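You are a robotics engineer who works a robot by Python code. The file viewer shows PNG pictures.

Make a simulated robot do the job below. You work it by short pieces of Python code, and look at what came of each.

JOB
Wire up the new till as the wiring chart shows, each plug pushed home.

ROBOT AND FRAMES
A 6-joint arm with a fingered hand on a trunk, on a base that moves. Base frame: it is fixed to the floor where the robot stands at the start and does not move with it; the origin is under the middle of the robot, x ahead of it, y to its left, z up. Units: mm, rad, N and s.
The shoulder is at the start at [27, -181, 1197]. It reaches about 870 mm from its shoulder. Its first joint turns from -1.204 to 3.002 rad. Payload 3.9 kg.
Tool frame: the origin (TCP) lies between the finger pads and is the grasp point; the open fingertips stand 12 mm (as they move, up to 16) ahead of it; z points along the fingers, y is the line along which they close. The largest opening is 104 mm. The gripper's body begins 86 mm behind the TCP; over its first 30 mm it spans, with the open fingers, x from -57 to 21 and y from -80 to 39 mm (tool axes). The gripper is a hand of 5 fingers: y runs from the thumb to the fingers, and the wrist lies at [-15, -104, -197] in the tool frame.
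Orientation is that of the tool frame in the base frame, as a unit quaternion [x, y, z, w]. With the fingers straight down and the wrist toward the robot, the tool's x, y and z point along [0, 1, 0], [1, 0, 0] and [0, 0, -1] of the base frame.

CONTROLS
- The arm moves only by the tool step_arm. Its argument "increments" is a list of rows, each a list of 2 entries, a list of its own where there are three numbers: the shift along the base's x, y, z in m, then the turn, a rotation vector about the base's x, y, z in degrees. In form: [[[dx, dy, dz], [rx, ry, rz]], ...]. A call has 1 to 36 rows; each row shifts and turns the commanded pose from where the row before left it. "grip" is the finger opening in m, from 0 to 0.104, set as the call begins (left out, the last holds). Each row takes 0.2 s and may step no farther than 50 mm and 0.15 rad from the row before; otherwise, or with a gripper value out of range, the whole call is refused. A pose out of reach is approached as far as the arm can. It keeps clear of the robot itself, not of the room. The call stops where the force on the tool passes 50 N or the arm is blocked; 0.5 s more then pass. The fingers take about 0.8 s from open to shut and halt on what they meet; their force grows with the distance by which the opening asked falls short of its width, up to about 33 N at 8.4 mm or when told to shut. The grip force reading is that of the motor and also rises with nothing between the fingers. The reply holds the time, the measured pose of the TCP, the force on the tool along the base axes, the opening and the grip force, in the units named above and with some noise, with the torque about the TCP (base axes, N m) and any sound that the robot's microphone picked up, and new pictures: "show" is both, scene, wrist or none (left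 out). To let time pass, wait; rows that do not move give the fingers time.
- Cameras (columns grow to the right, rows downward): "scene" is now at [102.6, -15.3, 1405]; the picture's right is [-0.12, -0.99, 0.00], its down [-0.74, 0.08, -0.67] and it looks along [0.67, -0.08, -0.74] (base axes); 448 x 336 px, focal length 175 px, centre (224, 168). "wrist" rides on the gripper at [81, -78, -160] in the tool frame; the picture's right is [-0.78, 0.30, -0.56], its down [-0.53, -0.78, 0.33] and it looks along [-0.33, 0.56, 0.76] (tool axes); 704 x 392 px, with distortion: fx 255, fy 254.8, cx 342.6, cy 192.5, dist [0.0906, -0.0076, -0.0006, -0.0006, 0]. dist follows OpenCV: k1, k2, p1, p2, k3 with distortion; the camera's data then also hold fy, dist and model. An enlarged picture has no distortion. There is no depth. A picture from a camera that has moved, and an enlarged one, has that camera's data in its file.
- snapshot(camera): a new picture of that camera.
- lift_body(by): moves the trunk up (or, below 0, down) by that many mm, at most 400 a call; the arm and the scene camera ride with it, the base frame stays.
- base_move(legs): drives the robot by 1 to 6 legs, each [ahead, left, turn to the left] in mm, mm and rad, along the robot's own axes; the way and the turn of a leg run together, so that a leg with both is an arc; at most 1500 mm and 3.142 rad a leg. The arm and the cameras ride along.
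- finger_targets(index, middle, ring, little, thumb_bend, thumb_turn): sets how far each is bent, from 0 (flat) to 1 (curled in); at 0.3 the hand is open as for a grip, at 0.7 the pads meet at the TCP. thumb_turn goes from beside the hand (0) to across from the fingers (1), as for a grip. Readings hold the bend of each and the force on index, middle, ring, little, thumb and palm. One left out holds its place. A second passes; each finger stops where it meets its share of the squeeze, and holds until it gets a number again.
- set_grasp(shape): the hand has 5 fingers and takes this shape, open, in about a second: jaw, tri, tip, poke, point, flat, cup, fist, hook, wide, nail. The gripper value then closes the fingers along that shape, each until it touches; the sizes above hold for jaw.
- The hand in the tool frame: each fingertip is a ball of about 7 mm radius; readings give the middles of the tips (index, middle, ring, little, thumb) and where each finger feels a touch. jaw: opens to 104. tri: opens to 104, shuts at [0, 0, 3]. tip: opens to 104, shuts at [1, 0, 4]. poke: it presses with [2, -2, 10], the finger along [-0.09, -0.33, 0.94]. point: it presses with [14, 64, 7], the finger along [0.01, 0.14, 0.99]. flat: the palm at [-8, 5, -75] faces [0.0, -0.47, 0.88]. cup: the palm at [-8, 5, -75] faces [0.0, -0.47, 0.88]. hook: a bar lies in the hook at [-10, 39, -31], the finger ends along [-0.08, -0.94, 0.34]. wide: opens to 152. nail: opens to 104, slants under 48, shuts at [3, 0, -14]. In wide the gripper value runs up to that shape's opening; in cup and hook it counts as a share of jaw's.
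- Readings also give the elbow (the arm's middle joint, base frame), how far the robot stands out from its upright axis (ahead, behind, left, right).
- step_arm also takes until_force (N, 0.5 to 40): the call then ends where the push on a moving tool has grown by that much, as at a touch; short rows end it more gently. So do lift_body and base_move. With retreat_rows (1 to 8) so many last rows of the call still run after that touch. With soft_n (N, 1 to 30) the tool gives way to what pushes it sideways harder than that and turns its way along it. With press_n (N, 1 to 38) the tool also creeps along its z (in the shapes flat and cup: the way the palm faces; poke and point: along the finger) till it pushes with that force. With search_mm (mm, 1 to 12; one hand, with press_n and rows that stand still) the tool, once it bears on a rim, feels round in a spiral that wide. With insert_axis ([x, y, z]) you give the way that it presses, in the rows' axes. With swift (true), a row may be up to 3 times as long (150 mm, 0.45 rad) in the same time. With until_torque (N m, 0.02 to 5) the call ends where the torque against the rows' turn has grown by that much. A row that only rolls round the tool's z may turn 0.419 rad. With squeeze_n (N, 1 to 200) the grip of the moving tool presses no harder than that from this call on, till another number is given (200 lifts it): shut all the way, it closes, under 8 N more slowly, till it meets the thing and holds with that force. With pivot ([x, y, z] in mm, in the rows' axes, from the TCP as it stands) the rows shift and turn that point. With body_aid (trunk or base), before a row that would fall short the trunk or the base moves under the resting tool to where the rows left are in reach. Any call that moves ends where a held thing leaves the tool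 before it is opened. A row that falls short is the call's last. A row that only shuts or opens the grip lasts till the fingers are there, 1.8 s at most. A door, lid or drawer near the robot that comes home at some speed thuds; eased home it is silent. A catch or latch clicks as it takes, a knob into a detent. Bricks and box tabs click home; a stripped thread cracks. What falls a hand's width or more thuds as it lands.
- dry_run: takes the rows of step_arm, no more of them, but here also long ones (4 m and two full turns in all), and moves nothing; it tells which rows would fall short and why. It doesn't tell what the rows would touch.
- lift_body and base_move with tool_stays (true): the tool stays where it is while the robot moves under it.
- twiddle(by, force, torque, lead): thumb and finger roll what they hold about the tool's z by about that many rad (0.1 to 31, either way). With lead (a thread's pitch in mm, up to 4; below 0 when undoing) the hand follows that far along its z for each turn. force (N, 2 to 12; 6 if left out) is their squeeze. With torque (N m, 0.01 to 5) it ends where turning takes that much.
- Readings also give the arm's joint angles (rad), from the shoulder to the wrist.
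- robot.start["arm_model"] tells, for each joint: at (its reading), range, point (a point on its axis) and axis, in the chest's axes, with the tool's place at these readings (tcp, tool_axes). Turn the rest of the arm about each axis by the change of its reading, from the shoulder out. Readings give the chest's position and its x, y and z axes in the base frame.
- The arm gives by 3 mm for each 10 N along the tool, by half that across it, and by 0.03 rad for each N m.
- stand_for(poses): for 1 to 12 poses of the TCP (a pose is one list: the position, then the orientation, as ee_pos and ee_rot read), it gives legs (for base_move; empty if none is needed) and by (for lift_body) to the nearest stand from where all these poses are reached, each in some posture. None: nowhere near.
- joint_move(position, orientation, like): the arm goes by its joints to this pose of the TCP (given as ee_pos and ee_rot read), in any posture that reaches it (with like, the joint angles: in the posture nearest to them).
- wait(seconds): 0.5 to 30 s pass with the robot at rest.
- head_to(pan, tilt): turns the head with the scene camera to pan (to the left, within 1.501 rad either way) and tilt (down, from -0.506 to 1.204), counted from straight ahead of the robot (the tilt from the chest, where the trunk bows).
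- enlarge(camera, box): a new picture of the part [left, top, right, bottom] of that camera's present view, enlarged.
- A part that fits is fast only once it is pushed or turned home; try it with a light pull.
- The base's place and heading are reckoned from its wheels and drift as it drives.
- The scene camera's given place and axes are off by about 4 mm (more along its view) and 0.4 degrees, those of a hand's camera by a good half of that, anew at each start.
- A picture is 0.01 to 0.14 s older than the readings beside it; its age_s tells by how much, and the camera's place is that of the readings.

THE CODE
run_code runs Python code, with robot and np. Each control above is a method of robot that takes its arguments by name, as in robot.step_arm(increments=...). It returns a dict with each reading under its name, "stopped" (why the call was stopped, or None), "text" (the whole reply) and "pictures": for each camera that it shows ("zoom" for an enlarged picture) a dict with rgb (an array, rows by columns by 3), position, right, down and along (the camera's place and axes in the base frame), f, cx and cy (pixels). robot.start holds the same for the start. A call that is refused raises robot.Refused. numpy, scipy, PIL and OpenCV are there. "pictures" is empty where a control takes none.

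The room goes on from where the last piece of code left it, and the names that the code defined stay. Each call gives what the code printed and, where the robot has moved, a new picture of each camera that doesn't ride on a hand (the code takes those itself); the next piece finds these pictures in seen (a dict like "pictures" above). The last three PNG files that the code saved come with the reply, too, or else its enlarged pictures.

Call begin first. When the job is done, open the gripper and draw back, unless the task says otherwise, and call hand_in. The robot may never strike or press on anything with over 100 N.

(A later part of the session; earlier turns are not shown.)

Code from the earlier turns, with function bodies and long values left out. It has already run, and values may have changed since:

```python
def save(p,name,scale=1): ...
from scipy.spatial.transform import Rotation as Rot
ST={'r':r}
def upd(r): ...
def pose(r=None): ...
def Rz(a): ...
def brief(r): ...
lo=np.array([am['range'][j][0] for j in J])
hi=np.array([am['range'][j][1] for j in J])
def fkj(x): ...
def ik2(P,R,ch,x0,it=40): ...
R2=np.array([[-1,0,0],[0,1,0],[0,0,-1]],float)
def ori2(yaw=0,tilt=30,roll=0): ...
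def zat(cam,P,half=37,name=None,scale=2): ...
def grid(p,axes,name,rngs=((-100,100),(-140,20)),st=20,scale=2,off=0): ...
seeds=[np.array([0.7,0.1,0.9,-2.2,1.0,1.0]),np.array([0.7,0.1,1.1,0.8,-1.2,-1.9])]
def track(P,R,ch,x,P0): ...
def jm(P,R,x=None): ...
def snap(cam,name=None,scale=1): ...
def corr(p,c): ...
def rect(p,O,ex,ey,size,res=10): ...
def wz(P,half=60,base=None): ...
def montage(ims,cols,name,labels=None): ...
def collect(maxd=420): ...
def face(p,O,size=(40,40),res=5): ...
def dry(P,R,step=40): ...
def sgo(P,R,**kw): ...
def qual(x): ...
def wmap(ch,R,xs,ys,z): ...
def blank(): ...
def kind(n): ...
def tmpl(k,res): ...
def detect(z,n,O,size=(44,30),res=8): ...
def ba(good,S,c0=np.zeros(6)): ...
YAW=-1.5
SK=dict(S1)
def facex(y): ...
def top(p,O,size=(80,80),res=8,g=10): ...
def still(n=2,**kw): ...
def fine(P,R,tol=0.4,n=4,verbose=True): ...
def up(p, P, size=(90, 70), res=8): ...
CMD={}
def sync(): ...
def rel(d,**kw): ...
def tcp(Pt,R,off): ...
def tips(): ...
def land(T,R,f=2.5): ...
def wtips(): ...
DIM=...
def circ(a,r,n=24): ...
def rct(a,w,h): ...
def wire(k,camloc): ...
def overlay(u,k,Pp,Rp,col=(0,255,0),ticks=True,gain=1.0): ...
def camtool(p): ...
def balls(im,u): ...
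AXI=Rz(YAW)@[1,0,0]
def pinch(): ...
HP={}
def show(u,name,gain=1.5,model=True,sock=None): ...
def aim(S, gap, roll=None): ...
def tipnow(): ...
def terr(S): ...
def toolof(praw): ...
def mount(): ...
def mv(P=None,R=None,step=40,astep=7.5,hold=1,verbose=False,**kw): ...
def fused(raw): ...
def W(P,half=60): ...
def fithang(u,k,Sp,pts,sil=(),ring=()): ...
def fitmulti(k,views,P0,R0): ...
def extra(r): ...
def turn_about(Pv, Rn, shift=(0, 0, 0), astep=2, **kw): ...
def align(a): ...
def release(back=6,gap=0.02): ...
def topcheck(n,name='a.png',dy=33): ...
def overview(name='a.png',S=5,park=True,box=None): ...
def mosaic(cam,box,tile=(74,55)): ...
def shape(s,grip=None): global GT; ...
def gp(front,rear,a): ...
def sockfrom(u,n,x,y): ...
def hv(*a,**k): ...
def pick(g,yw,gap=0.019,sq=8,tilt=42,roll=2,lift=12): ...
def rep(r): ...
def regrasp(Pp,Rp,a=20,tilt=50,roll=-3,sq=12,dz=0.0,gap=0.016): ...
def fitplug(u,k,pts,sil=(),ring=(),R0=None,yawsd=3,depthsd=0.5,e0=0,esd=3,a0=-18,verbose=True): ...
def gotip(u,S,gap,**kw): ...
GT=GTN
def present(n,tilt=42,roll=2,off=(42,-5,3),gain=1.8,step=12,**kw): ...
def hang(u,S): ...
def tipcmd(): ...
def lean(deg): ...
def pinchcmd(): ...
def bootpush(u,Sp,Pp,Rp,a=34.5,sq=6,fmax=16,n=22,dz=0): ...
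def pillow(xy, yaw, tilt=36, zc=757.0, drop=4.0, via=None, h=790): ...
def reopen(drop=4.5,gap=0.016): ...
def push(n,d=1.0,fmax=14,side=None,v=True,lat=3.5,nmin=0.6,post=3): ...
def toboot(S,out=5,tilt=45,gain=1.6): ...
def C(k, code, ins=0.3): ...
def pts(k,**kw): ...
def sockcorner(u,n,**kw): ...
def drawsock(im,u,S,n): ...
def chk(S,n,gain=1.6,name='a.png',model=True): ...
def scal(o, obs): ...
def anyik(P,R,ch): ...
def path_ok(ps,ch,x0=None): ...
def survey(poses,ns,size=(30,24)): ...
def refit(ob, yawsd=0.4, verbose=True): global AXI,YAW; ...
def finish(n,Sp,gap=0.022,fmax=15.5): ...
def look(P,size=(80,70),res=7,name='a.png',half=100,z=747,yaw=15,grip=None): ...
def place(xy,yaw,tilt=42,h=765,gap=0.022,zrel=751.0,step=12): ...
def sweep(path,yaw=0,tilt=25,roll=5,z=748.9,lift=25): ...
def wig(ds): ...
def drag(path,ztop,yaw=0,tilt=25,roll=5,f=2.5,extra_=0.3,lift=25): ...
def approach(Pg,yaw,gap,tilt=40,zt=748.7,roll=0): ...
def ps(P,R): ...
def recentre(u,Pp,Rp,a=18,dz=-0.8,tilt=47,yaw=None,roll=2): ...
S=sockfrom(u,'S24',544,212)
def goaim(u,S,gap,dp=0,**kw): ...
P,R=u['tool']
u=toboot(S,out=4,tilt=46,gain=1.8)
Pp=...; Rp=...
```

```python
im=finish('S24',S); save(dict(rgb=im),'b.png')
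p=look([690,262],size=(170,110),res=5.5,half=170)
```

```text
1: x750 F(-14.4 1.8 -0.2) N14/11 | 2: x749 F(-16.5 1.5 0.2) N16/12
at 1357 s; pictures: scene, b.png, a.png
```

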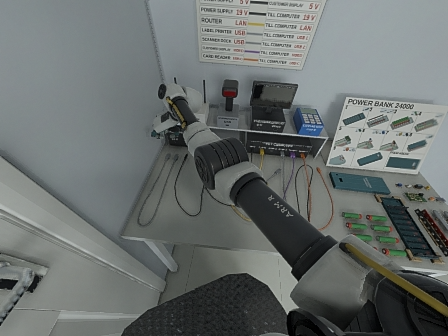

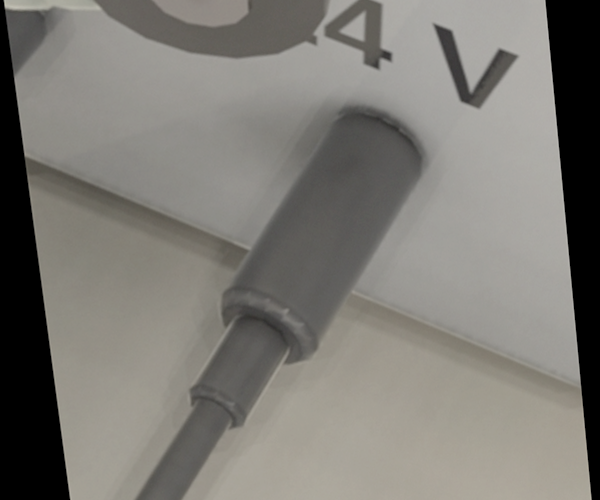

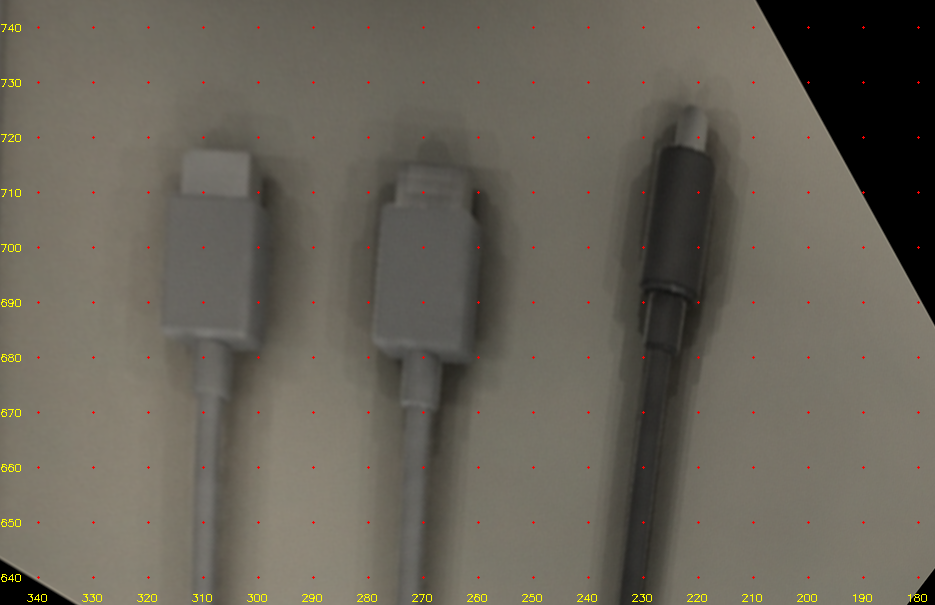

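```python
def nailpick(g,yw,gap,sq,tilt=45,roll=2,lift=10,zmax=750.6):
    T,Rg=approach(g,yw,gap,tilt=tilt,roll=roll,zt=749.5); land(T,Rg)
    r=still(4,press_n=3,insert_axis=[0,0,-1]); rep(r); u0=hv(size=(80,50),res=10)
    if pinch_w()[2]>zmax:
        print('too high'); show(u0,'a.png',gain=1.8,model=False); return False
    r=still(7,grip=0.0,squeeze_n=sq,press_n=3,insert_axis=[0,0,-1]); rep(r)
    sync(); r=rel([0,0,lift],step=4); rep(r); u1=hv(size=(80,50),res=10)
    montage([show(x,None,model=False,gain=1.8) for x in (u0,u1)],2,'a.png')
    return min(ST['r']['finger forces'][0],ST['r']['finger forces'][4])>1
def pinch_w():
    a,b=wtips(); return (a+b)/2
g,yw=gp((717.5,222.0),(691.8,225.2),18.5); print(g,yw)
ok=nailpick(g+[0,-1],yw+2,0.017,8); print(ok)
if ok:
    place([700,180],-3,tilt=45,h=762,gap=0.018,zrel=749.5)
    p=look([690,240],size=(190,110),res=5,half=170,name='b.png')
```

```text
[699.14 224.29] -7.097575843570145
landed [ 1.22 -0.66 -1.01] tips [702.93 239.3  748.43] [699.46 207.95 749.03]
pos [712.3, 223.1, 740.4] F [0.66, -0.09, 2.77] gap 17.2 ff [0.1, 0.1, 0.0, 0.1, 3.4] mid [700.68 223.94 748.71] touch: [-, -, -, -, [8.7, -10.9, -8.6]] 
pos [711.5, 224.3, 740.7] F [0.11, 0.61, 3.23] gap 6.1 ff [9.3, 0.1, 0.0, 0.0, 7.8] mid [699.08 223.74 748.86] touch: [[3.4, 4.5, -8.7], -, -, -, [0.5, -7.5, -10.9]] 
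pos [711.1, 223.8, 748.1] F [-0.8, 0.2, 0.3] gap 5.5 ff [2.7, 0.0, 0.0, 0.0, 2.8] mid [699.11 223.05 755.53] touch: [[4.0, 3.1, -11.9], -, -, -, [3.1, -7.2, -12.7]] 
True
pos [711.4, 179.7, 753.7] F [0.1, 0.4, -0.8] gap 5.5 ff [2.8, 0.0, 0.0, 0.1, 2.6] mid [699.37 178.38 760.99] touch: [[3.7, 2.5, -11.0], -, -, -, [2.9, -6.5, -11.5]]
at 1378 s; pictures: scene, a.png, b.png
```

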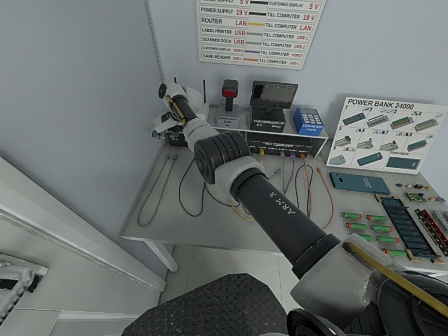

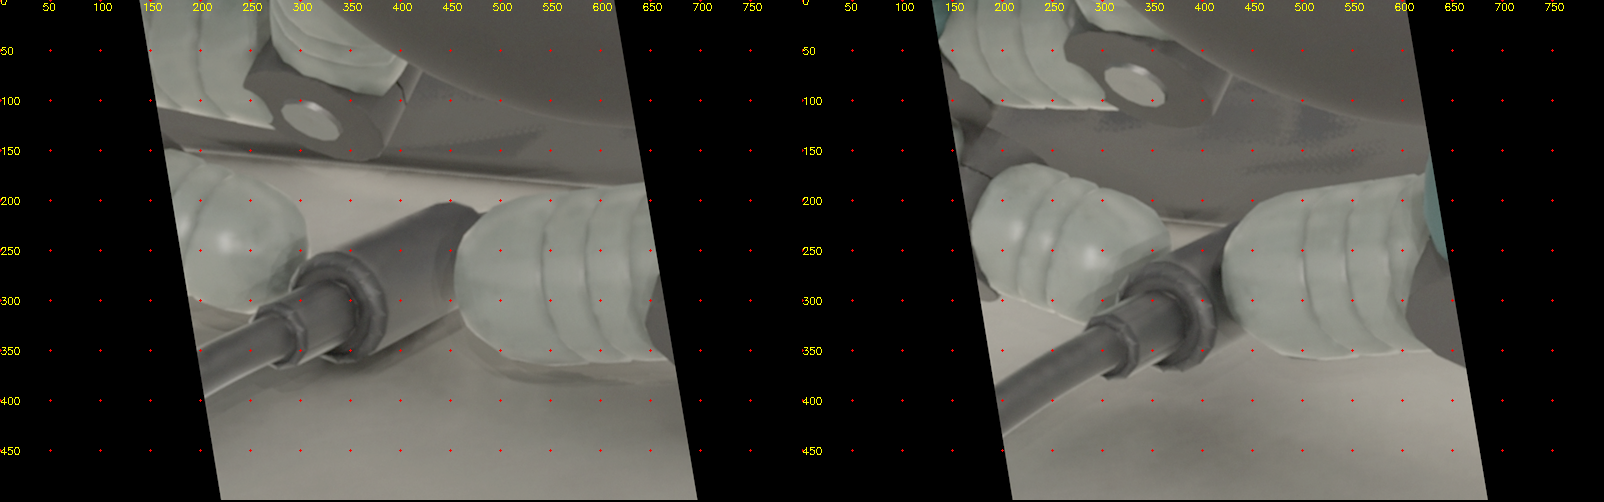

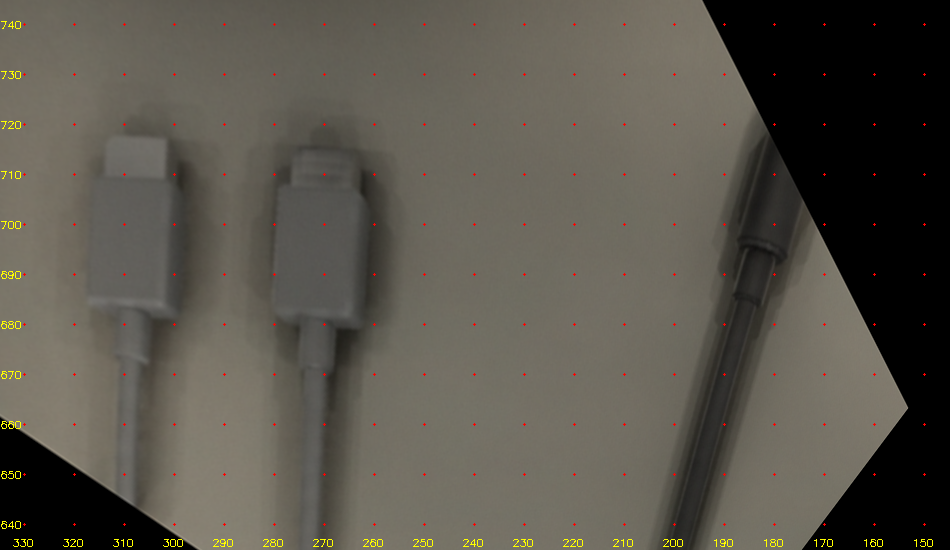

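```python
def nailpick(g,yw,gap,sq,tilt=45,roll=2,lift=10,zmax=750.6,nudge=None):
    T,Rg=approach(g,yw,gap,tilt=tilt,roll=roll,zt=749.5)
    if nudge is not None:
        r=mv(T+[0,0,3],Rg,step=2,until_force=2.0); rel([0,0,0.6],step=1); d=np.r_[nudge,0]; rel(d,step=2); T=T+d
    land(T,Rg)
    r=still(4,press_n=3,insert_axis=[0,0,-1]); rep(r); u0=hv(size=(80,50),res=10)
    if pinch_w()[2]>zmax:
        print('too high'); show(u0,'a.png',gain=1.8,model=False); return False
    r=still(7,grip=0.0,squeeze_n=sq,press_n=3,insert_axis=[0,0,-1]); rep(r)
    sync(); r=rel([0,0,lift],step=4); rep(r); u1=hv(size=(80,50),res=10)
    montage([show(x,None,model=False,gain=1.5) for x in (u0,u1)],2,'a.png')
    return min(ST['r']['finger forces'][0],ST['r']['finger forces'][4])>1
g,yw=gp((706.8,269.6),(681,271.2),18); print(g,yw)
ok=nailpick(g+[0,-1],yw+1,0.023,10,tilt=46,nudge=[0,-10]); print(ok)
```

```text
[688.83 270.71] -3.548681973904378
Traceback (most recent call last):
  File "code208", line 14, in <module>
    ok=nailpick(g+[0,-1],yw+1,0.023,10,tilt=46,nudge=[0,-10]); print(ok)
  File "code208", line 2, in nailpick
    T,Rg=approach(g,yw,gap,tilt=tilt,roll=roll,zt=749.5)
         ~~~~~~~~^^^^^^^^^^^^^^^^^^^^^^^^^^^^^^^^^^^^^^^
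  File "code155", line 5, in approach
    if 'short' in t: raise RuntimeError(t)
                     ^^^^^^^^^^^^^^^^^^^^^
RuntimeError: would fall short: row 5 (row 5: the arm would meet the robot's body; short by 5.0 mm and 0.035 rad; another posture of the arm reaches the last pose; with body_aid the robot looks for a place from which the rows are in reach)
at 1378 s; pictures: scene
```

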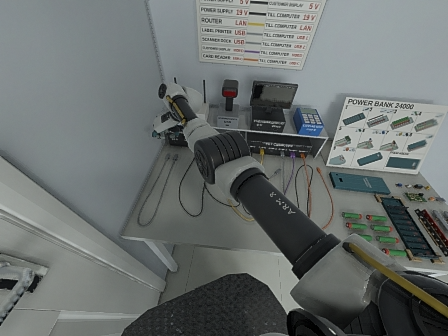

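```python
r=upd(robot.head_to(pan=0.9,tilt=1.2)); save(r['pictures']['scene'],'a.png'); s=r['pictures']['scene']; print(s['position'],s['along'],r['stands out'])
r=upd(robot.head_to(pan=-0.374,tilt=0.744))
```

```text
[  66.3   87.1 1318.3] [-0.02  0.31 -0.95] [790.0, 300.0, 284.0, 292.0]
at 1381 s; pictures: scene, a.png
```

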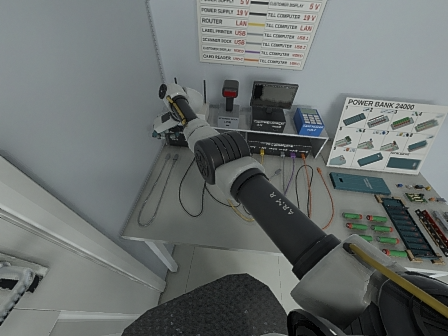

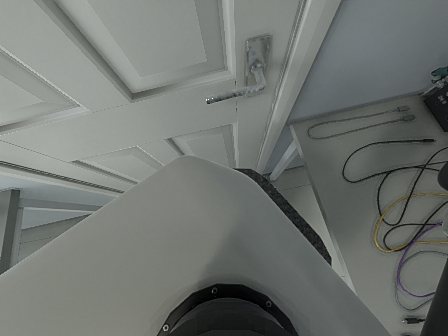

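```python
def onz(s,u,v,z):
    d=np.array(s['along'])+np.array(s['right'])*(u-s['cx'])/s['f']+np.array(s['down'])*(v-s['cy'])/s['f']; o=np.array(s['position']); return o+d*(z-o[2])/d[2]
s2=r['pictures']['scene']; bx,by,h=ST['r']['robot x, y, heading']; print(bx,by,h)
for z in (150,200,250,300,350):
    print(z,[ (Rz(-np.degrees(h))@(onz(ss,u,v,z)-[bx,by,0]))[:2].round().tolist() for ss,u,v in ((s,233,169),(s,250,169),(s,268,180),(s,322,235),(s,331,258),(s2,190,280),(s2,243,273),(s2,268,288),(s2,287,313),(s2,135,322))])
print('door foot',onz(s,259,172,0),onz(s,236,168,0), 'handle',[onz(s,208,101,z).round() for z in (950,1000,1050)])
print(ST['r']['stands out'])
```

```text
9.5 10.8 0.429
150 [[265.0, 350.0], [355.0, 274.0], [396.0, 139.0], [411.0, -313.0], [357.0, -429.0], [347.0, 45.0], [270.0, -259.0], [151.0, -362.0], [18.0, -400.0], [269.0, 347.0]]
200 [[257.0, 337.0], [343.0, 264.0], [383.0, 135.0], [397.0, -298.0], [346.0, -408.0], [338.0, 41.0], [264.0, -249.0], [150.0, -348.0], [23.0, -385.0], [263.0, 331.0]]
250 [[250.0, 324.0], [332.0, 255.0], [369.0, 131.0], [383.0, -282.0], [334.0, -388.0], [329.0, 38.0], [258.0, -240.0], [149.0, -334.0], [27.0, -369.0], [257.0, 315.0]]
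300 [[242.0, 311.0], [320.0, 245.0], [356.0, 127.0], [369.0, -267.0], [322.0, -368.0], [320.0, 35.0], [253.0, -230.0], [149.0, -320.0], [32.0, -354.0], [251.0, 300.0]]
350 [[234.0, 298.0], [309.0, 235.0], [343.0, 123.0], [355.0, -251.0], [311.0, -347.0], [311.0, 32.0], [247.0, -221.0], [148.0, -306.0], [37.0, -338.0], [246.0, 284.0]]
door foot [297.31 407.37   0.  ] [134.85 486.17   0.  ] handle [array([ 63., 389., 950.]), array([  64.,  348., 1000.]), array([  64.,  307., 1050.])]
[790.0, 300.0, 284.0, 292.0]
at 1381 s; pictures: none, as the robot has not moved
```

```python
mv([700,150,850],ori2(10,25))
r=upd(robot.base_move(legs=[[0,0,0.11]],tool_stays=True)); print(brief(r),r['robot x, y, heading']); sync()
mv([700,230,820],ori2(0,40,2))
for nm,G,yw_,tl in (('A2',[688,268,747],-3,46),('A1',[690,306,747],-3,46),('A1b',[690,306,747],2,44),('P24',[752,285,770],-1.5,48),('PUSB',[750,225,772],-1.5,42),('TUSB1',[715,-179,772],-1.5,45),('TUSB1b',[738,-179,772],-1.5,40),('C2',[705,-47,752],0,45),('R12',[750,247,892],-1.5,48)):
    R=ori2(yw_,tl,2); print(nm,dry(tcp(G,R,GT),R)[:170])
```

```text
pos [698.3, 148.0, 851.9] F [-0.5, 0.3, -0.5] T [0.02, -0.01, 0.0] gap 19.4 ff [0.0, 0.0, 0.0, 0.0, 0.1, 0.0] [7.1, 16.1, 0.538]
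A2 every row is in reach
A1 every row is in reach
A1b every row is in reach
P24 every row is in reach
PUSB every row is in reach
TUSB1 every row is in reach
TUSB1b every row is in reach
C2 every row is in reach
R12 every row is in reach
at 1386 s; pictures: scene
```

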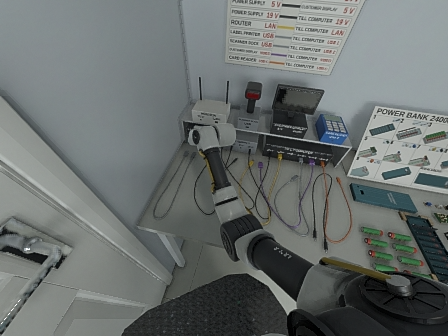

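```python
free=['P24','PUSB','S5','TUSB1']
poses=[(np.array([690,280,820.]),ori2(10,40)),(np.array([690,200,830.]),ori2(10,40)),(np.array([705,250,800.]),ori2(-3,42)),(np.array([680,80,825.]),ori2(0,40)),(np.array([700,-140,815.]),ori2(-5,40))]
ob=survey(poses,free); refit(ob); print({k:SK[k].round(1).tolist() for k in free})
mv([700,100,840],ori2(10,25))
p=look([690,270],size=(130,100),res=7,half=150)
```

```text
refit [-0.38 -1.29  0.2  -0.13] 7 rms 0.623857245237753
[('P24', [-0.1, -0.0]), ('PUSB', [-0.4, 0.6]), ('P24', [0.6, -0.2]), ('PUSB', [0.5, 0.2]), ('P24', [-0.7, 0.2]), ('S5', [-0.5, -1.7]), ('TUSB1', [0.8, -0.1])]
YAW -1.5748312252278722
{'P24': [773.1, 283.8, 770.7], 'PUSB': [771.5, 223.8, 770.7], 'S5': [767.4, 53.3, 769.3], 'TUSB1': [760.7, -180.3, 769.5]}
at 1400 s; pictures: scene, a.png
```

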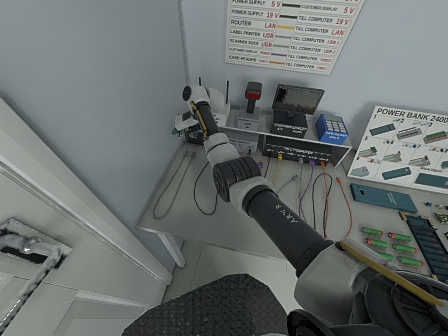

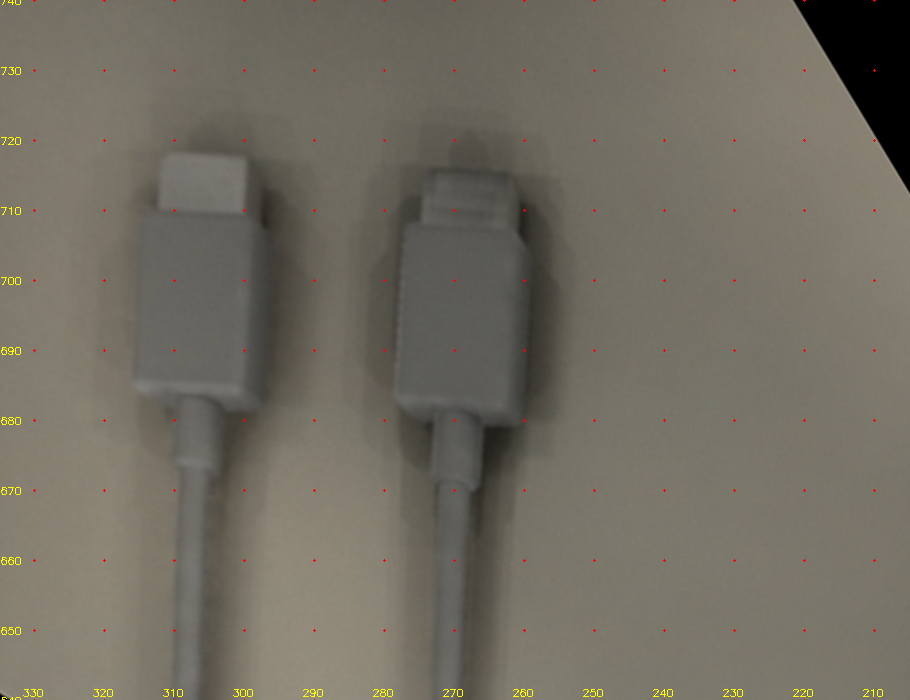

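```python
g,yw=gp((707,268),(681,269.3),18); print(g,yw)
ok=nailpick(g+[0,-1],yw,0.023,10,tilt=46,nudge=[0,-10]); print(ok)
```

```text
[689.02 268.9 ] -2.8624052261117723
landed [-0.28  0.05 -0.93] tips [690.75 277.41 749.49] [688.38 239.58 749.08]
pos [701.9, 259.4, 740.9] F [-0.78, -0.31, 2.68] gap 23.0 ff [0.0, 0.0, 0.0, 0.0, 3.8] mid [690.17 259.29 749.48] touch: [-, -, -, -, [6.6, -14.3, -7.9]] 
pos [702.1, 259.5, 740.7] F [-0.02, -0.27, 2.81] gap 11.3 ff [10.9, 0.0, 0.0, 0.0, 12.7] mid [689.88 259.81 748.85] touch: [[1.4, 6.8, -9.7], -, -, -, [0.7, -9.2, -10.3]] 
pos [701.6, 258.6, 747.8] F [0.9, -0.8, -0.8] gap 11.0 ff [5.2, 0.1, 0.0, 0.0, 5.2] mid [689.29 257.08 755.46] touch: [[3.2, 6.5, -13.5], -, -, -, [2.3, -9.7, -12.9]] 
True
at 1412 s; pictures: scene, a.png
```

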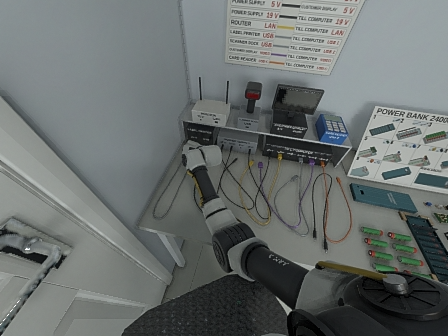

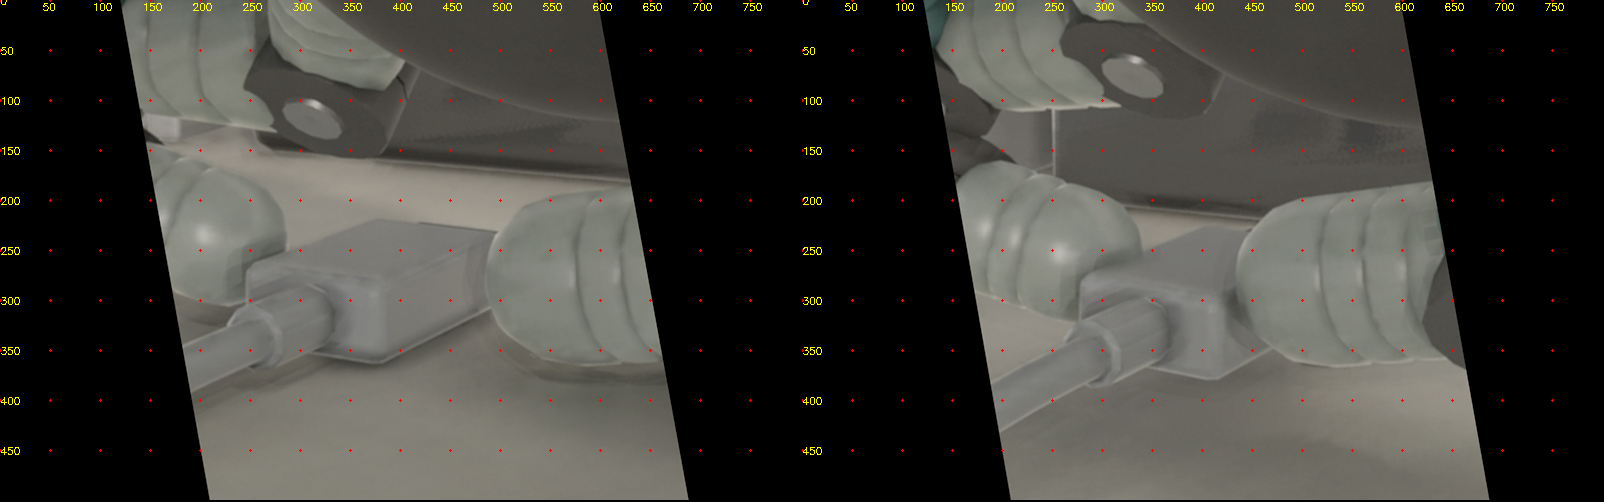

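```python
rel([0,0,12],step=6)
u=present('PUSB',tilt=45,off=(40,-4,2),step=8)
```

```text
pos [745.2, 222.2, 764.4] F [-0.5, 0.0, -1.0] gap 11.0 ff [5.1, 0.0, 0.0, 0.1, 5.2] mid [732.55 220.86 772.07] touch: [[3.8, 6.7, -12.6], -, -, -, [2.3, -9.1, -13.0]]
at 1415 s; pictures: scene, a.png
```

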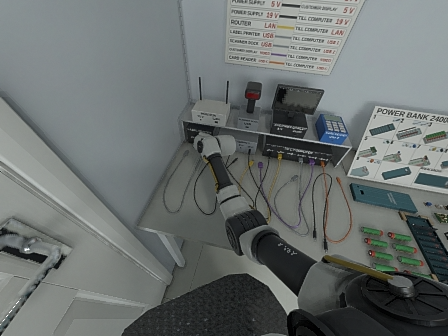

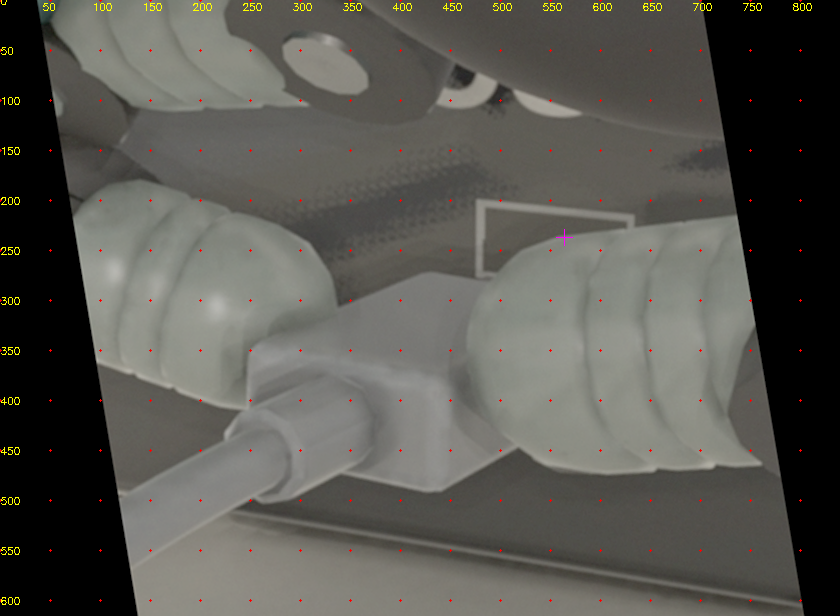

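```python
Pp,Rp=fitplug(u,'usb',pts('usb',rtl=(249,344),rtr=(441,373),rbr=(438,492),ftl=(426,271),boot=(266,455)),e0=3,a0=-19)
S=sockcorner(u,'PUSB',tl=(476,198),tr=(634,214),bl=(476,277))
im0=drawsock(show(u,None,gain=1.5),u,S,'PUSB')
r=goaim(u,S,2.0); rep(r); u=hv(); im1=drawsock(show(u,None,gain=1.5),u,S,'PUSB'); montage([im0,im1],2,'a.png')
P,R=u['tool']; print('tip',P+R@(HP['P']+HP['R']@[9,0,0])-S, Rot.from_matrix(CMD['R']@R2.T).as_euler('ZXY',degrees=True))
```

```text
plug front [749.39 219.48 767.91] ypr [-3.14 -0.33  0.93] pinch in plug [-17.96   0.07   4.28] res [ 0.7 -0.1 -0.2  0.1 -0.  -0.2 -0.4  0.  -0.2  0.1]
socket [[ 0.    1.09 -0.82]
 [ 0.    0.93 -0.86]
 [ 0.    1.05 -0.84]]
pos [754.8, 227.2, 766.7] F [0.6, -0.1, 0.2] gap 11.4 ff [4.6, 0.0, 0.1, 0.0, 4.7] mid [742.53 225.87 775.34] touch: [[3.0, 6.7, -13.3], -, -, -, [1.9, -9.6, -13.0]] 
tip [-2.48 -0.12  0.21] [ -0.13   1.08 -45.35]
at 1417 s; pictures: scene, a.png
```

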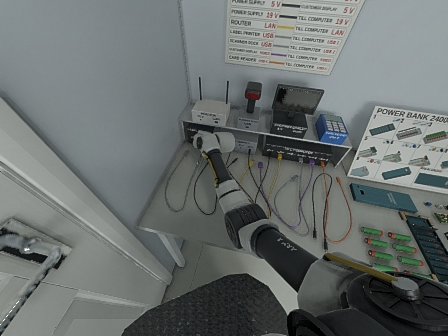

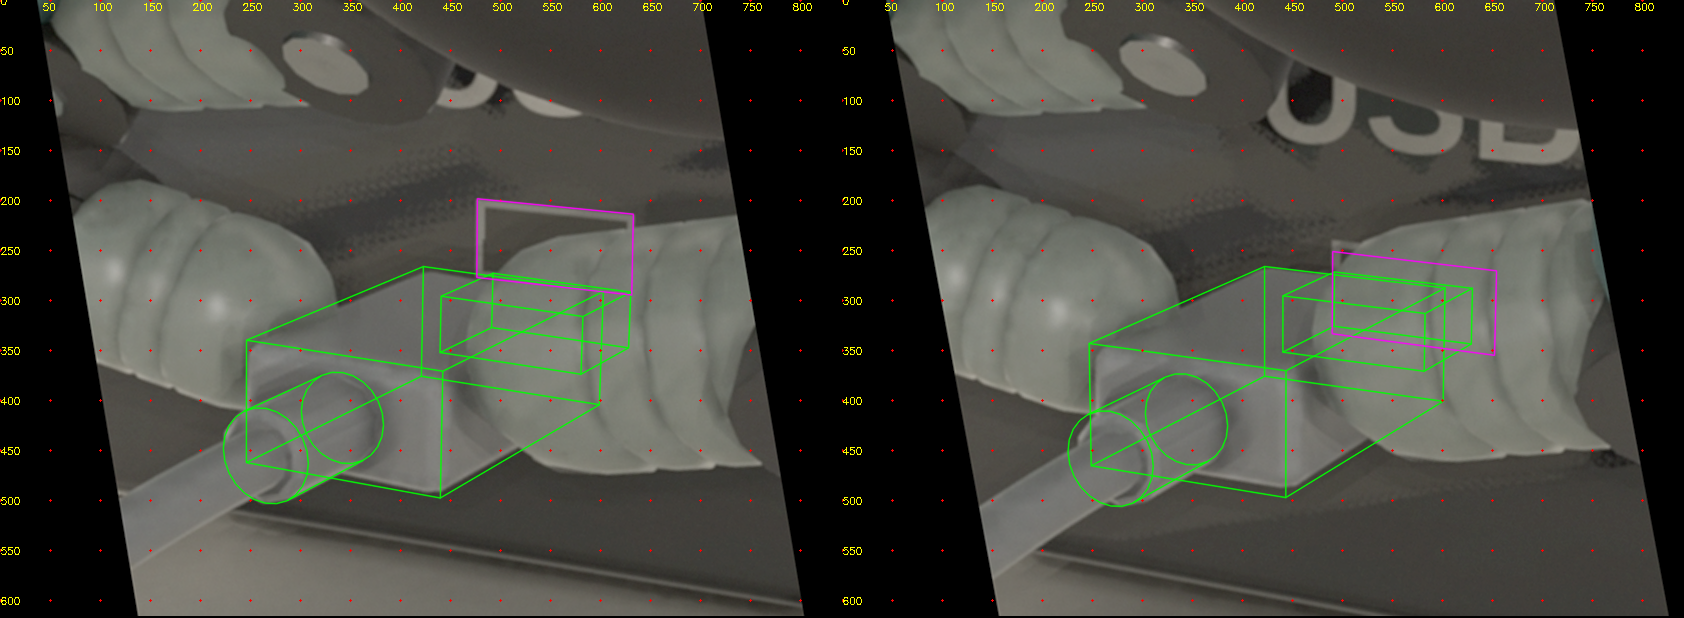

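```python
rel([0,0.5,0.7],step=1); S=S+[0,0,0.4]
sn=push(10,d=1.0,fmax=6.0); rep(ST['r']); u=chk(S,'PUSB',gain=1.5)
P,R=u['tool']; print('tip',P+R@(HP['P']+HP['R']@[9,0,0])-S)
```

```text
1: x756 F(-0.2 -0.1 -0.3) N5/5 | 2: x757 F(0.1 0.0 -0.1) N5/5 | 3: x757 F(-0.0 -0.1 -0.8) N5/5 | 4: x759 F(-0.5 -0.3 -0.7) N5/5 | 5: x759 F(-1.2 -0.2 -0.2) N5/5 | 6: x762 F(-1.8 0.1 0.5) N6/6 | 7: x762 F(-1.8 0.2 0.1) N5/5 | 8: x761 F(-3.3 0.1 -0.0) N9/10 | 9: x762 F(-4.8 -0.7 0.5) N10/11 | 10: x762 F(-5.9 -1.1 1.0) N10/12
pos [761.6, 227.9, 766.8] F [-5.93, -1.08, 0.97] gap 11.9 ff [10.0, 0.0, 0.0, 0.0, 11.5] mid [749.34 227.18 774.81] touch: [[0.8, 6.8, -11.3], -, -, -, [0.6, -9.3, -9.9]] 
tip [ 5.46  0.41 -0.01]
at 1428 s; pictures: scene, a.png
```

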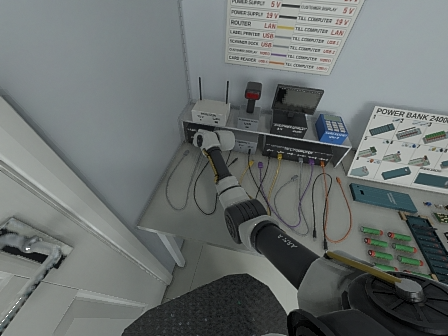

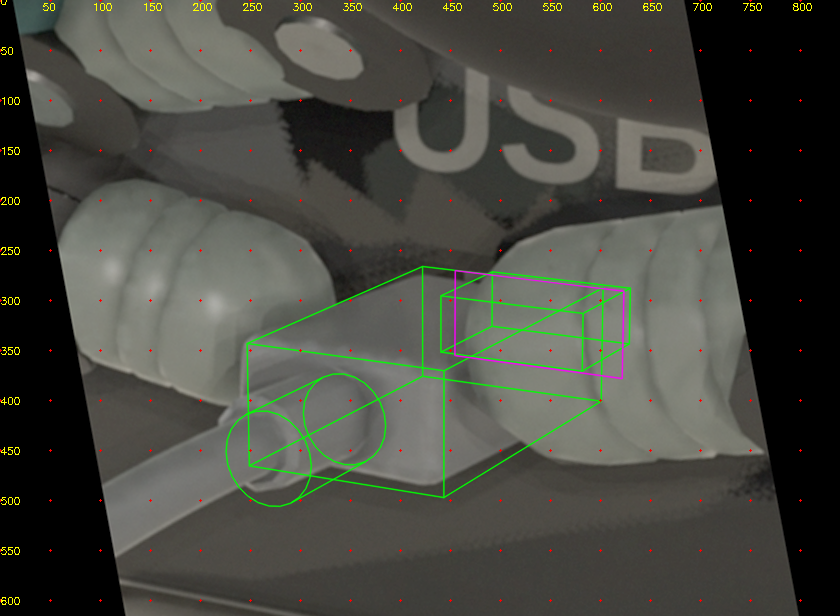

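```python
def toboot(S,out=5,tilt=45,gain=1.6,grip=0.018):
    rel(-AXI*1.5); r=still(6,grip=grip); rep(r)
    Rg=ori2(YAW,tilt,3); mv(tcp(S-AXI*(out+DIM[HP['k']]['L']+8.5),Rg,GT),Rg,step=3,astep=2)
    return hv('a.png',sock=S,gain=gain)
rel(-AXI*1.5); u=toboot(S,out=5,grip=0.022)
```

```text
pos [762.2, 227.5, 768.0] F [-0.58, 0.09, -0.08] gap 22.0 ff [0.0, 0.1, 0.0, 0.1, 0.0] mid [750.39 227.28 775.68]
at 1433 s; pictures: scene, a.png
```

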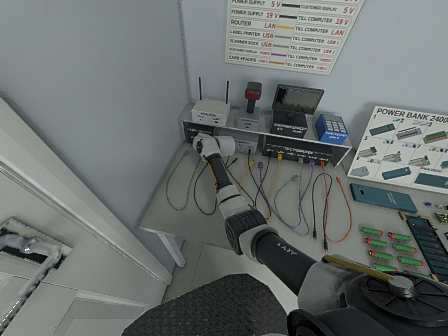

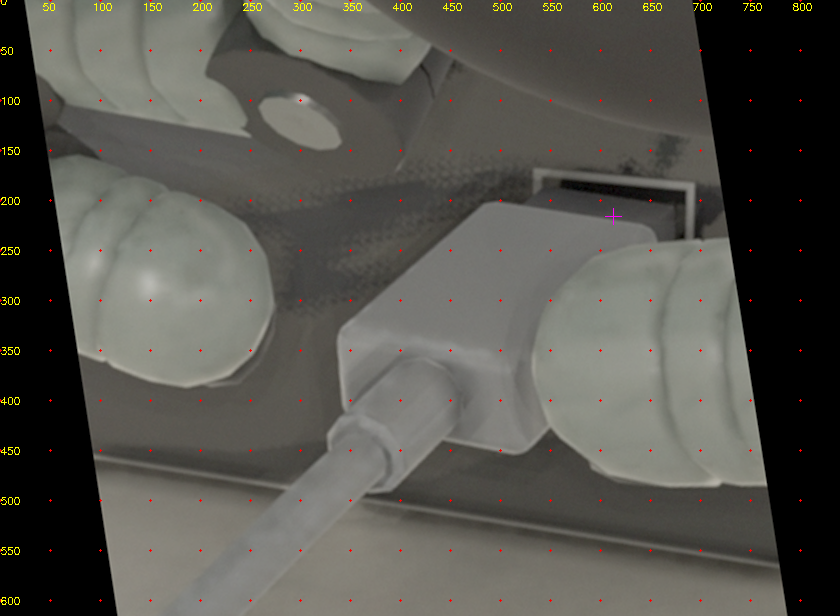

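```python
S2=sockcorner(u,'PUSB',tl=(533,168),tr=(696,183))
Pp,Rp=fithang(u,'usb',S2,pts('usb',rtl=(339,328),rtr=(517,358),rbr=(524,455),ftl=(488,200),ftr=(654,224),boot=(366,454)))
sn=bootpush(u,S2,Pp,Rp,a=35,sq=6,fmax=19)
```

```text
socket [[ 0.    1.26 -0.39]
 [ 0.    0.94 -0.39]]
front [763.97 225.34 768.34] ypr [-2.57 11.68  1.61] out by 7.7 res [ 0.1 -0.1  0.3 -0.5 -0.   0.6  0.1  0.   0.1 -0.6 -0.4  0.2]
to boot [-1.61  1.01 -8.75]
pos [743.0, 226.6, 753.4] F [-0.72, 0.1, -0.04] gap 0.9 ff [5.6, 0.1, 0.0, 0.1, 4.5] mid [730.85 223.11 761.17] touch: [[0.8, -0.5, -8.4], -, -, -, [2.2, -5.9, -13.5]] 
to axis [-0.02 -0.83  9.02]
pos [742.0, 226.4, 760.1] F [-2.2, 0.6, -0.2] gap 1.0 ff [6.6, 0.0, 0.0, 0.0, 5.1] mid [729.85 222.91 767.87] touch: [[1.1, 0.0, -8.8], -, -, -, [1.7, -6.1, -12.8]] 
1: x742 F(-2.9 0.3 -0.7) N7/6 | 2: x743 F(-3.9 0.4 -0.2) N6/5 | 3: x744 F(-4.9 0.4 -0.7) N6/6 | 4: x744 F(-5.6 0.4 -0.3) N6/6 | 5: x744 F(-6.2 0.4 -0.0) N6/6 | 6: x747 F(-7.2 -0.2 -0.5) N6/6 | 7: x748 F(-8.1 -0.1 -0.4) N7/7 | 8: x747 F(-8.0 0.2 -0.6) N8/6 | 9: x748 F(-8.6 0.7 -0.8) N8/7 | 10: x748 F(-9.8 0.2 -1.2) N9/8 | 11: x749 F(-11.1 1.0 -1.0) N11/8 | 12: x750 F(-12.9 0.7 -0.3) N11/9 | 13: x750 F(-13.8 0.7 -0.4) N13/10 | 14: x750 F(-14.1 0.6 0.3) N13/11 | 15: x753 F(-11.6 1.0 -0.5) N11/10 ['heard: snap'] | 16: x753 F(-11.6 1.5 -0.9) N11/11 | 17: x753 F(-13.4 1.1 -0.2) N12/12 | 18: x753 F(-15.9 1.9 -0.4) N14/14
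pos [753.1, 228.9, 761.7] F [-16.21, 1.71, -0.17] gap 2.7 ff [14.0, 0.0, 0.0, 0.1, 13.3] mid [739.89 225.23 769.9 ] touch: [[1.3, 2.1, -10.5], -, -, -, [1.1, -8.3, -10.9]]
at 1457 s; pictures: scene, a.png
```

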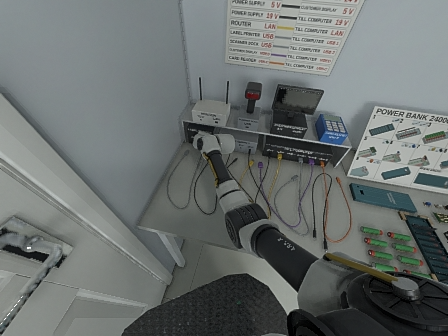

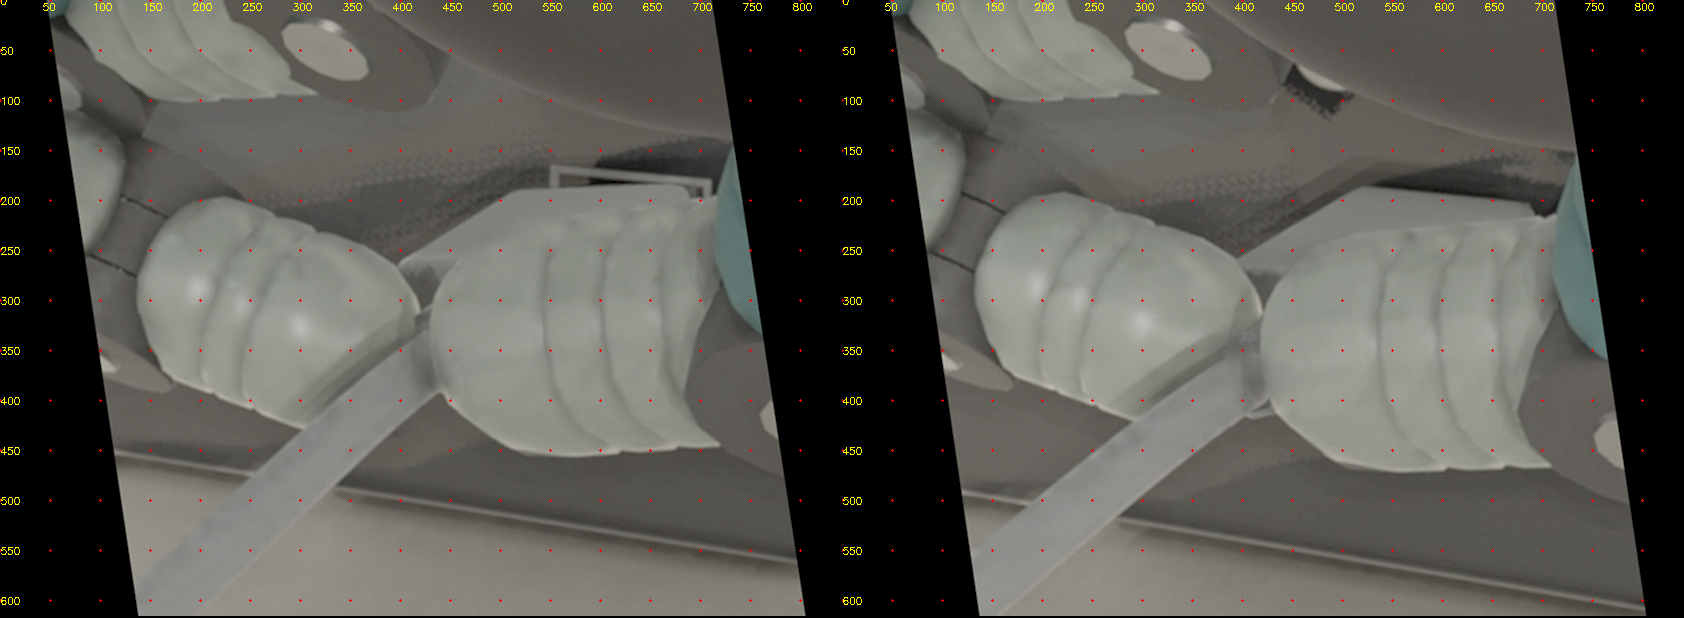

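```python
release(back=7,gap=0.024); SK['PUSB']=S2
u=topcheck('PUSB','b.png')
p=look([690,300],size=(110,100),res=7,half=150)
```

```text
at 1468 s; pictures: scene, b.png, a.png
```

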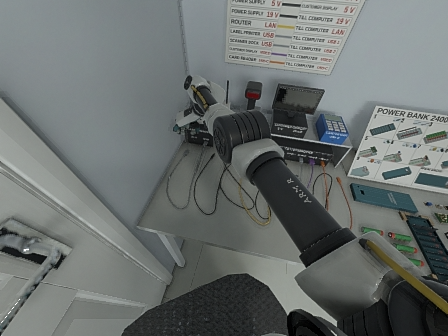

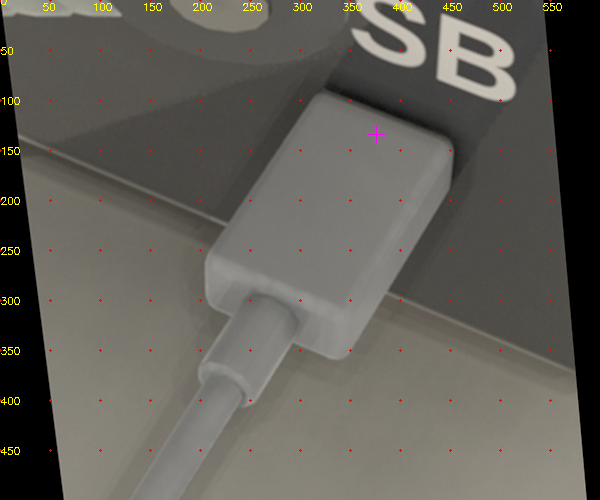

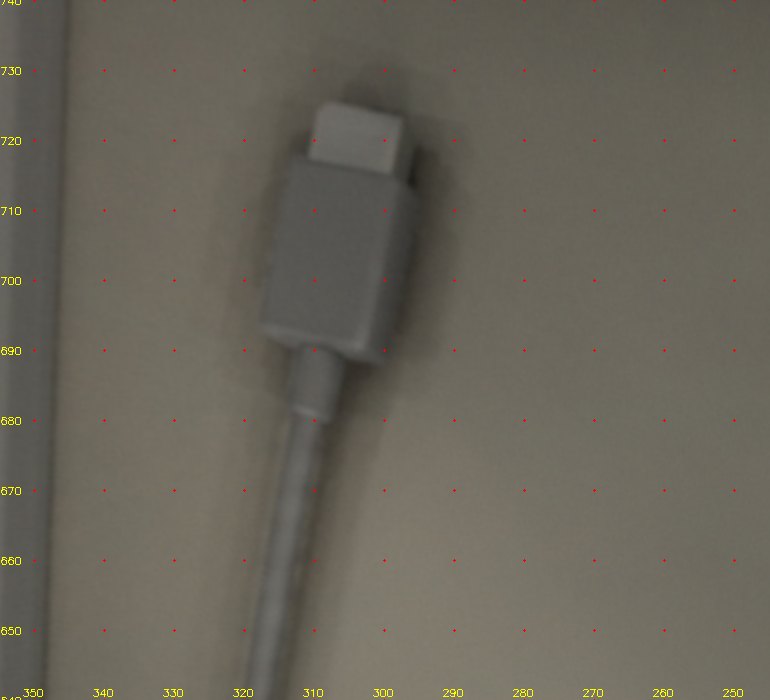

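```python
g,yw=gp((715,304),(689.5,309),18); print(g,yw)
ok=nailpick(g+[0,-1],-6,0.024,12,tilt=46,nudge=[0,-5]); print(ok)
```

```text
[697.34 307.46] -11.093723011557849
Traceback (most recent call last):
  File "code220", line 2, in <module>
    ok=nailpick(g+[0,-1],-6,0.024,12,tilt=46,nudge=[0,-5]); print(ok)
  File "code208", line 2, in nailpick
    T,Rg=approach(g,yw,gap,tilt=tilt,roll=roll,zt=749.5)
         ~~~~~~~~^^^^^^^^^^^^^^^^^^^^^^^^^^^^^^^^^^^^^^^
  File "code155", line 5, in approach
    if 'short' in t: raise RuntimeError(t)
                     ^^^^^^^^^^^^^^^^^^^^^
RuntimeError: would fall short: row 1, 2, 3, 4, 5, 6 (row 1: joint 3 at its end (1 is at the shoulder); short by 6.0 mm and 0.052 rad; another posture of the arm reaches the last pose; with body_aid the robot looks for a place from which the rows are in reach)
at 1468 s; pictures: scene
```

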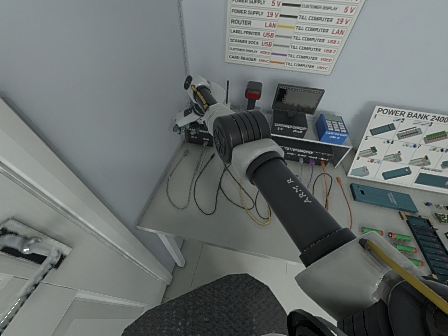

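```python
print(ST['r']['joint angles'],pose()[0],CMD['P'])
for P_,R_ in (([690,240,845],ori2(15,20)),([680,230,840],ori2(10,25)),([700,230,820],ori2(0,40,2))):
    print(P_,dry(np.array(P_,float),R_)[:200])
```

```text
[1.522, -0.03, 0.0, 0.161, 0.579, -1.175, -1.473] [712.6 288.9 850.1] [714.54 289.78 850.04]
[690, 240, 845] would fall short: row 1, 2 (row 1: joint 3 at its end (1 is at the shoulder); short by 19.0 mm and 0.035 rad; another posture of the arm reaches the last pose; with body_aid the robot looks for a plac
[680, 230, 840] would fall short: row 1, 2 (row 1: joint 3 at its end (1 is at the shoulder); short by 29.0 mm and 0.087 rad; another posture of the arm reaches the last pose; with body_aid the robot looks for a plac
[700, 230, 820] would fall short: row 1, 2, 3, 4 (row 1: joint 3 at its end (1 is at the shoulder); short by 13.0 mm and 0.105 rad; another posture of the arm reaches the last pose; with body_aid the robot looks for
at 1468 s; pictures: scene
```

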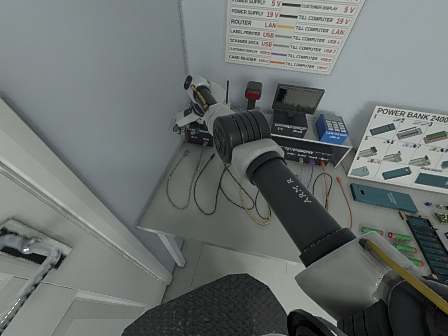

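```python
print(seeds,lo,hi)
ch=(np.array(ST['r']['chest position']),np.array(ST['r']['chest axes']).T)
q=np.array(ST['r']['joint angles']); x0=np.delete(q,2)
p_,R_,_,_=fkj(x0); print(ch[0]+ch[1]@p_)
Pt=np.array([695,255,850.]); Rt=ori2(15,18)
x1,e,el=ik2(Pt,Rt,ch,x0+[-0.3,0,0.6,0,0,0],80); print(x1,e)
for k in np.linspace(0,1,7):
    p_,R_,_,_=fkj(x0+(x1-x0)*k); print((ch[0]+ch[1]@p_).round())
```

```text
[array([ 0.7,  0.1,  0.9, -2.2,  1. ,  1. ]), array([ 0.7,  0.1,  1.1,  0.8, -1.2, -1.9])] [-1.15 -0.4   0.03 -2.86 -2.01 -3.  ] [2.97 2.57 2.51 2.86 2.01 3.  ]
[711.25 291.97 851.64]
[ 1.09  0.    1.01  0.54 -1.51 -1.3 ] 0.022800283960429102
[711. 292. 852.]
[715. 291. 851.]
[716. 288. 850.]
[714. 283. 850.]
[710. 275. 849.]
[704. 266. 850.]
[695. 255. 850.]
at 1468 s; pictures: none, as the robot has not moved
```

```python
r=jm(Pt,Rt,x1); sync()
def look(P,size=(80,70),res=7,name='a.png',half=100,z=747,yaw=15,grip=None):
    kw={} if grip is None else dict(grip=grip)
    if CMD['P'][2]<800: mv([CMD['P'][0],CMD['P'][1],815],**kw)
    ch=(np.array(ST['r']['chest position']),np.array(ST['r']['chest axes']).T); x0=np.delete(np.array(ST['r']['joint angles']),2)
    for yw,tl,dx,dy in ((yaw,15,35,70),(yaw,20,15,70),(0,25,20,70),(25,25,15,60),(35,20,10,20),(10,30,0,40)):
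        R=ori2(yw,tl); T=np.array([min(P[0]+dx,715),min(P[1]+dy,280),850.])
        x,e,_=ik2(T,R,ch,x0,80)
        t=dry(T,R)
        if 'short' not in t and x[2]>0.55: break
    else: print(t); return
    mv(T,R,**kw); upd(robot.wait(seconds=0.5)); p=W([P[0],P[1],z],half); im=top(p,[P[0],P[1],z],size,res); save(dict(rgb=im),name); return p
if ST['r']['joint angles'][3]>0.6:
    ok=nailpick(g+[0,-1],-6,0.024,12,tilt=46,nudge=[0,-5]); print(ok)
```

```text
pos [695.9, 253.7, 850.5] F [0.0, -0.3, 0.1] T [0.0, 0.0, 0.01] gap 23.9 ff [0.0, 0.1, 0.0, 0.0, 0.1, 0.1] [1.1, -0.007, 0.0, 1.005, 0.529, -1.508, -1.302] [387.1, 30.9, 977.4] [15.3, 14.9, 1142.0]
landed [ 2.08 -2.42  6.77] tips [702.38 319.04 758.53] [698.51 278.81 755.79]
pos [711.6, 298.5, 748.2] F [-0.03, 0.16, 2.86] gap 24.3 ff [3.5, 0.0, 0.1, 0.1, 0.0] mid [700.06 298.8  756.6 ] touch: [[5.3, 16.1, -5.9], -, -, -, -] 
too high
False
at 1480 s; pictures: scene, a.png
```

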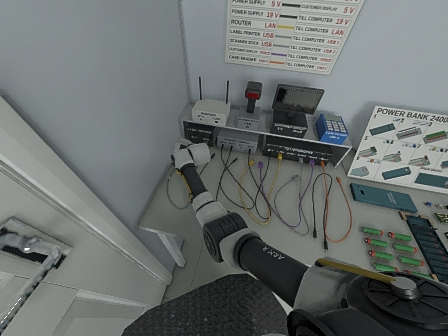

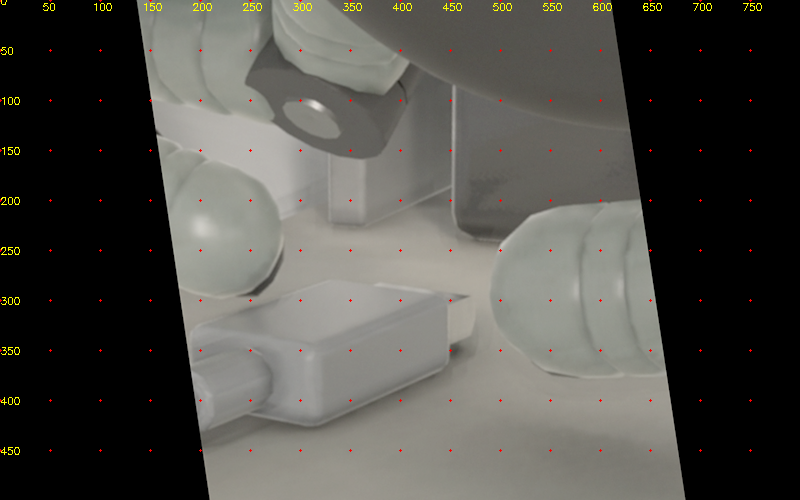

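```python
sync(); rel([0,0,3],step=2); rel([-2,7,0],step=3); rep(ST['r']); r=mv(CMD['P']+[0,0,-15],step=1.5,until_force=3)
r=still(4,press_n=3,insert_axis=[0,0,-1]); rep(r); print(wtips()); u=hv('a.png',size=(80,50),res=10)
```

```text
pos [709.7, 302.5, 749.8] F [-0.5, -10.7, 1.9] gap 21.3 ff [9.8, 0.1, 0.1, 0.1, 0.1] mid [697.25 301.03 758.3 ] touch: [[3.2, 55.9, -38.9], -, -, -, -] 
pos [711.1, 300.2, 744.5] F [0.23, -7.14, 2.21] gap 25.0 ff [5.4, 0.0, 0.1, 0.1, 0.1] mid [699.6  300.36 752.79] touch: [[2.8, 58.0, -40.1], -, -, -, -] 
(array([701.46, 320.93, 754.11]), array([697.74, 279.78, 751.47]))
at 1486 s; pictures: scene, a.png
```

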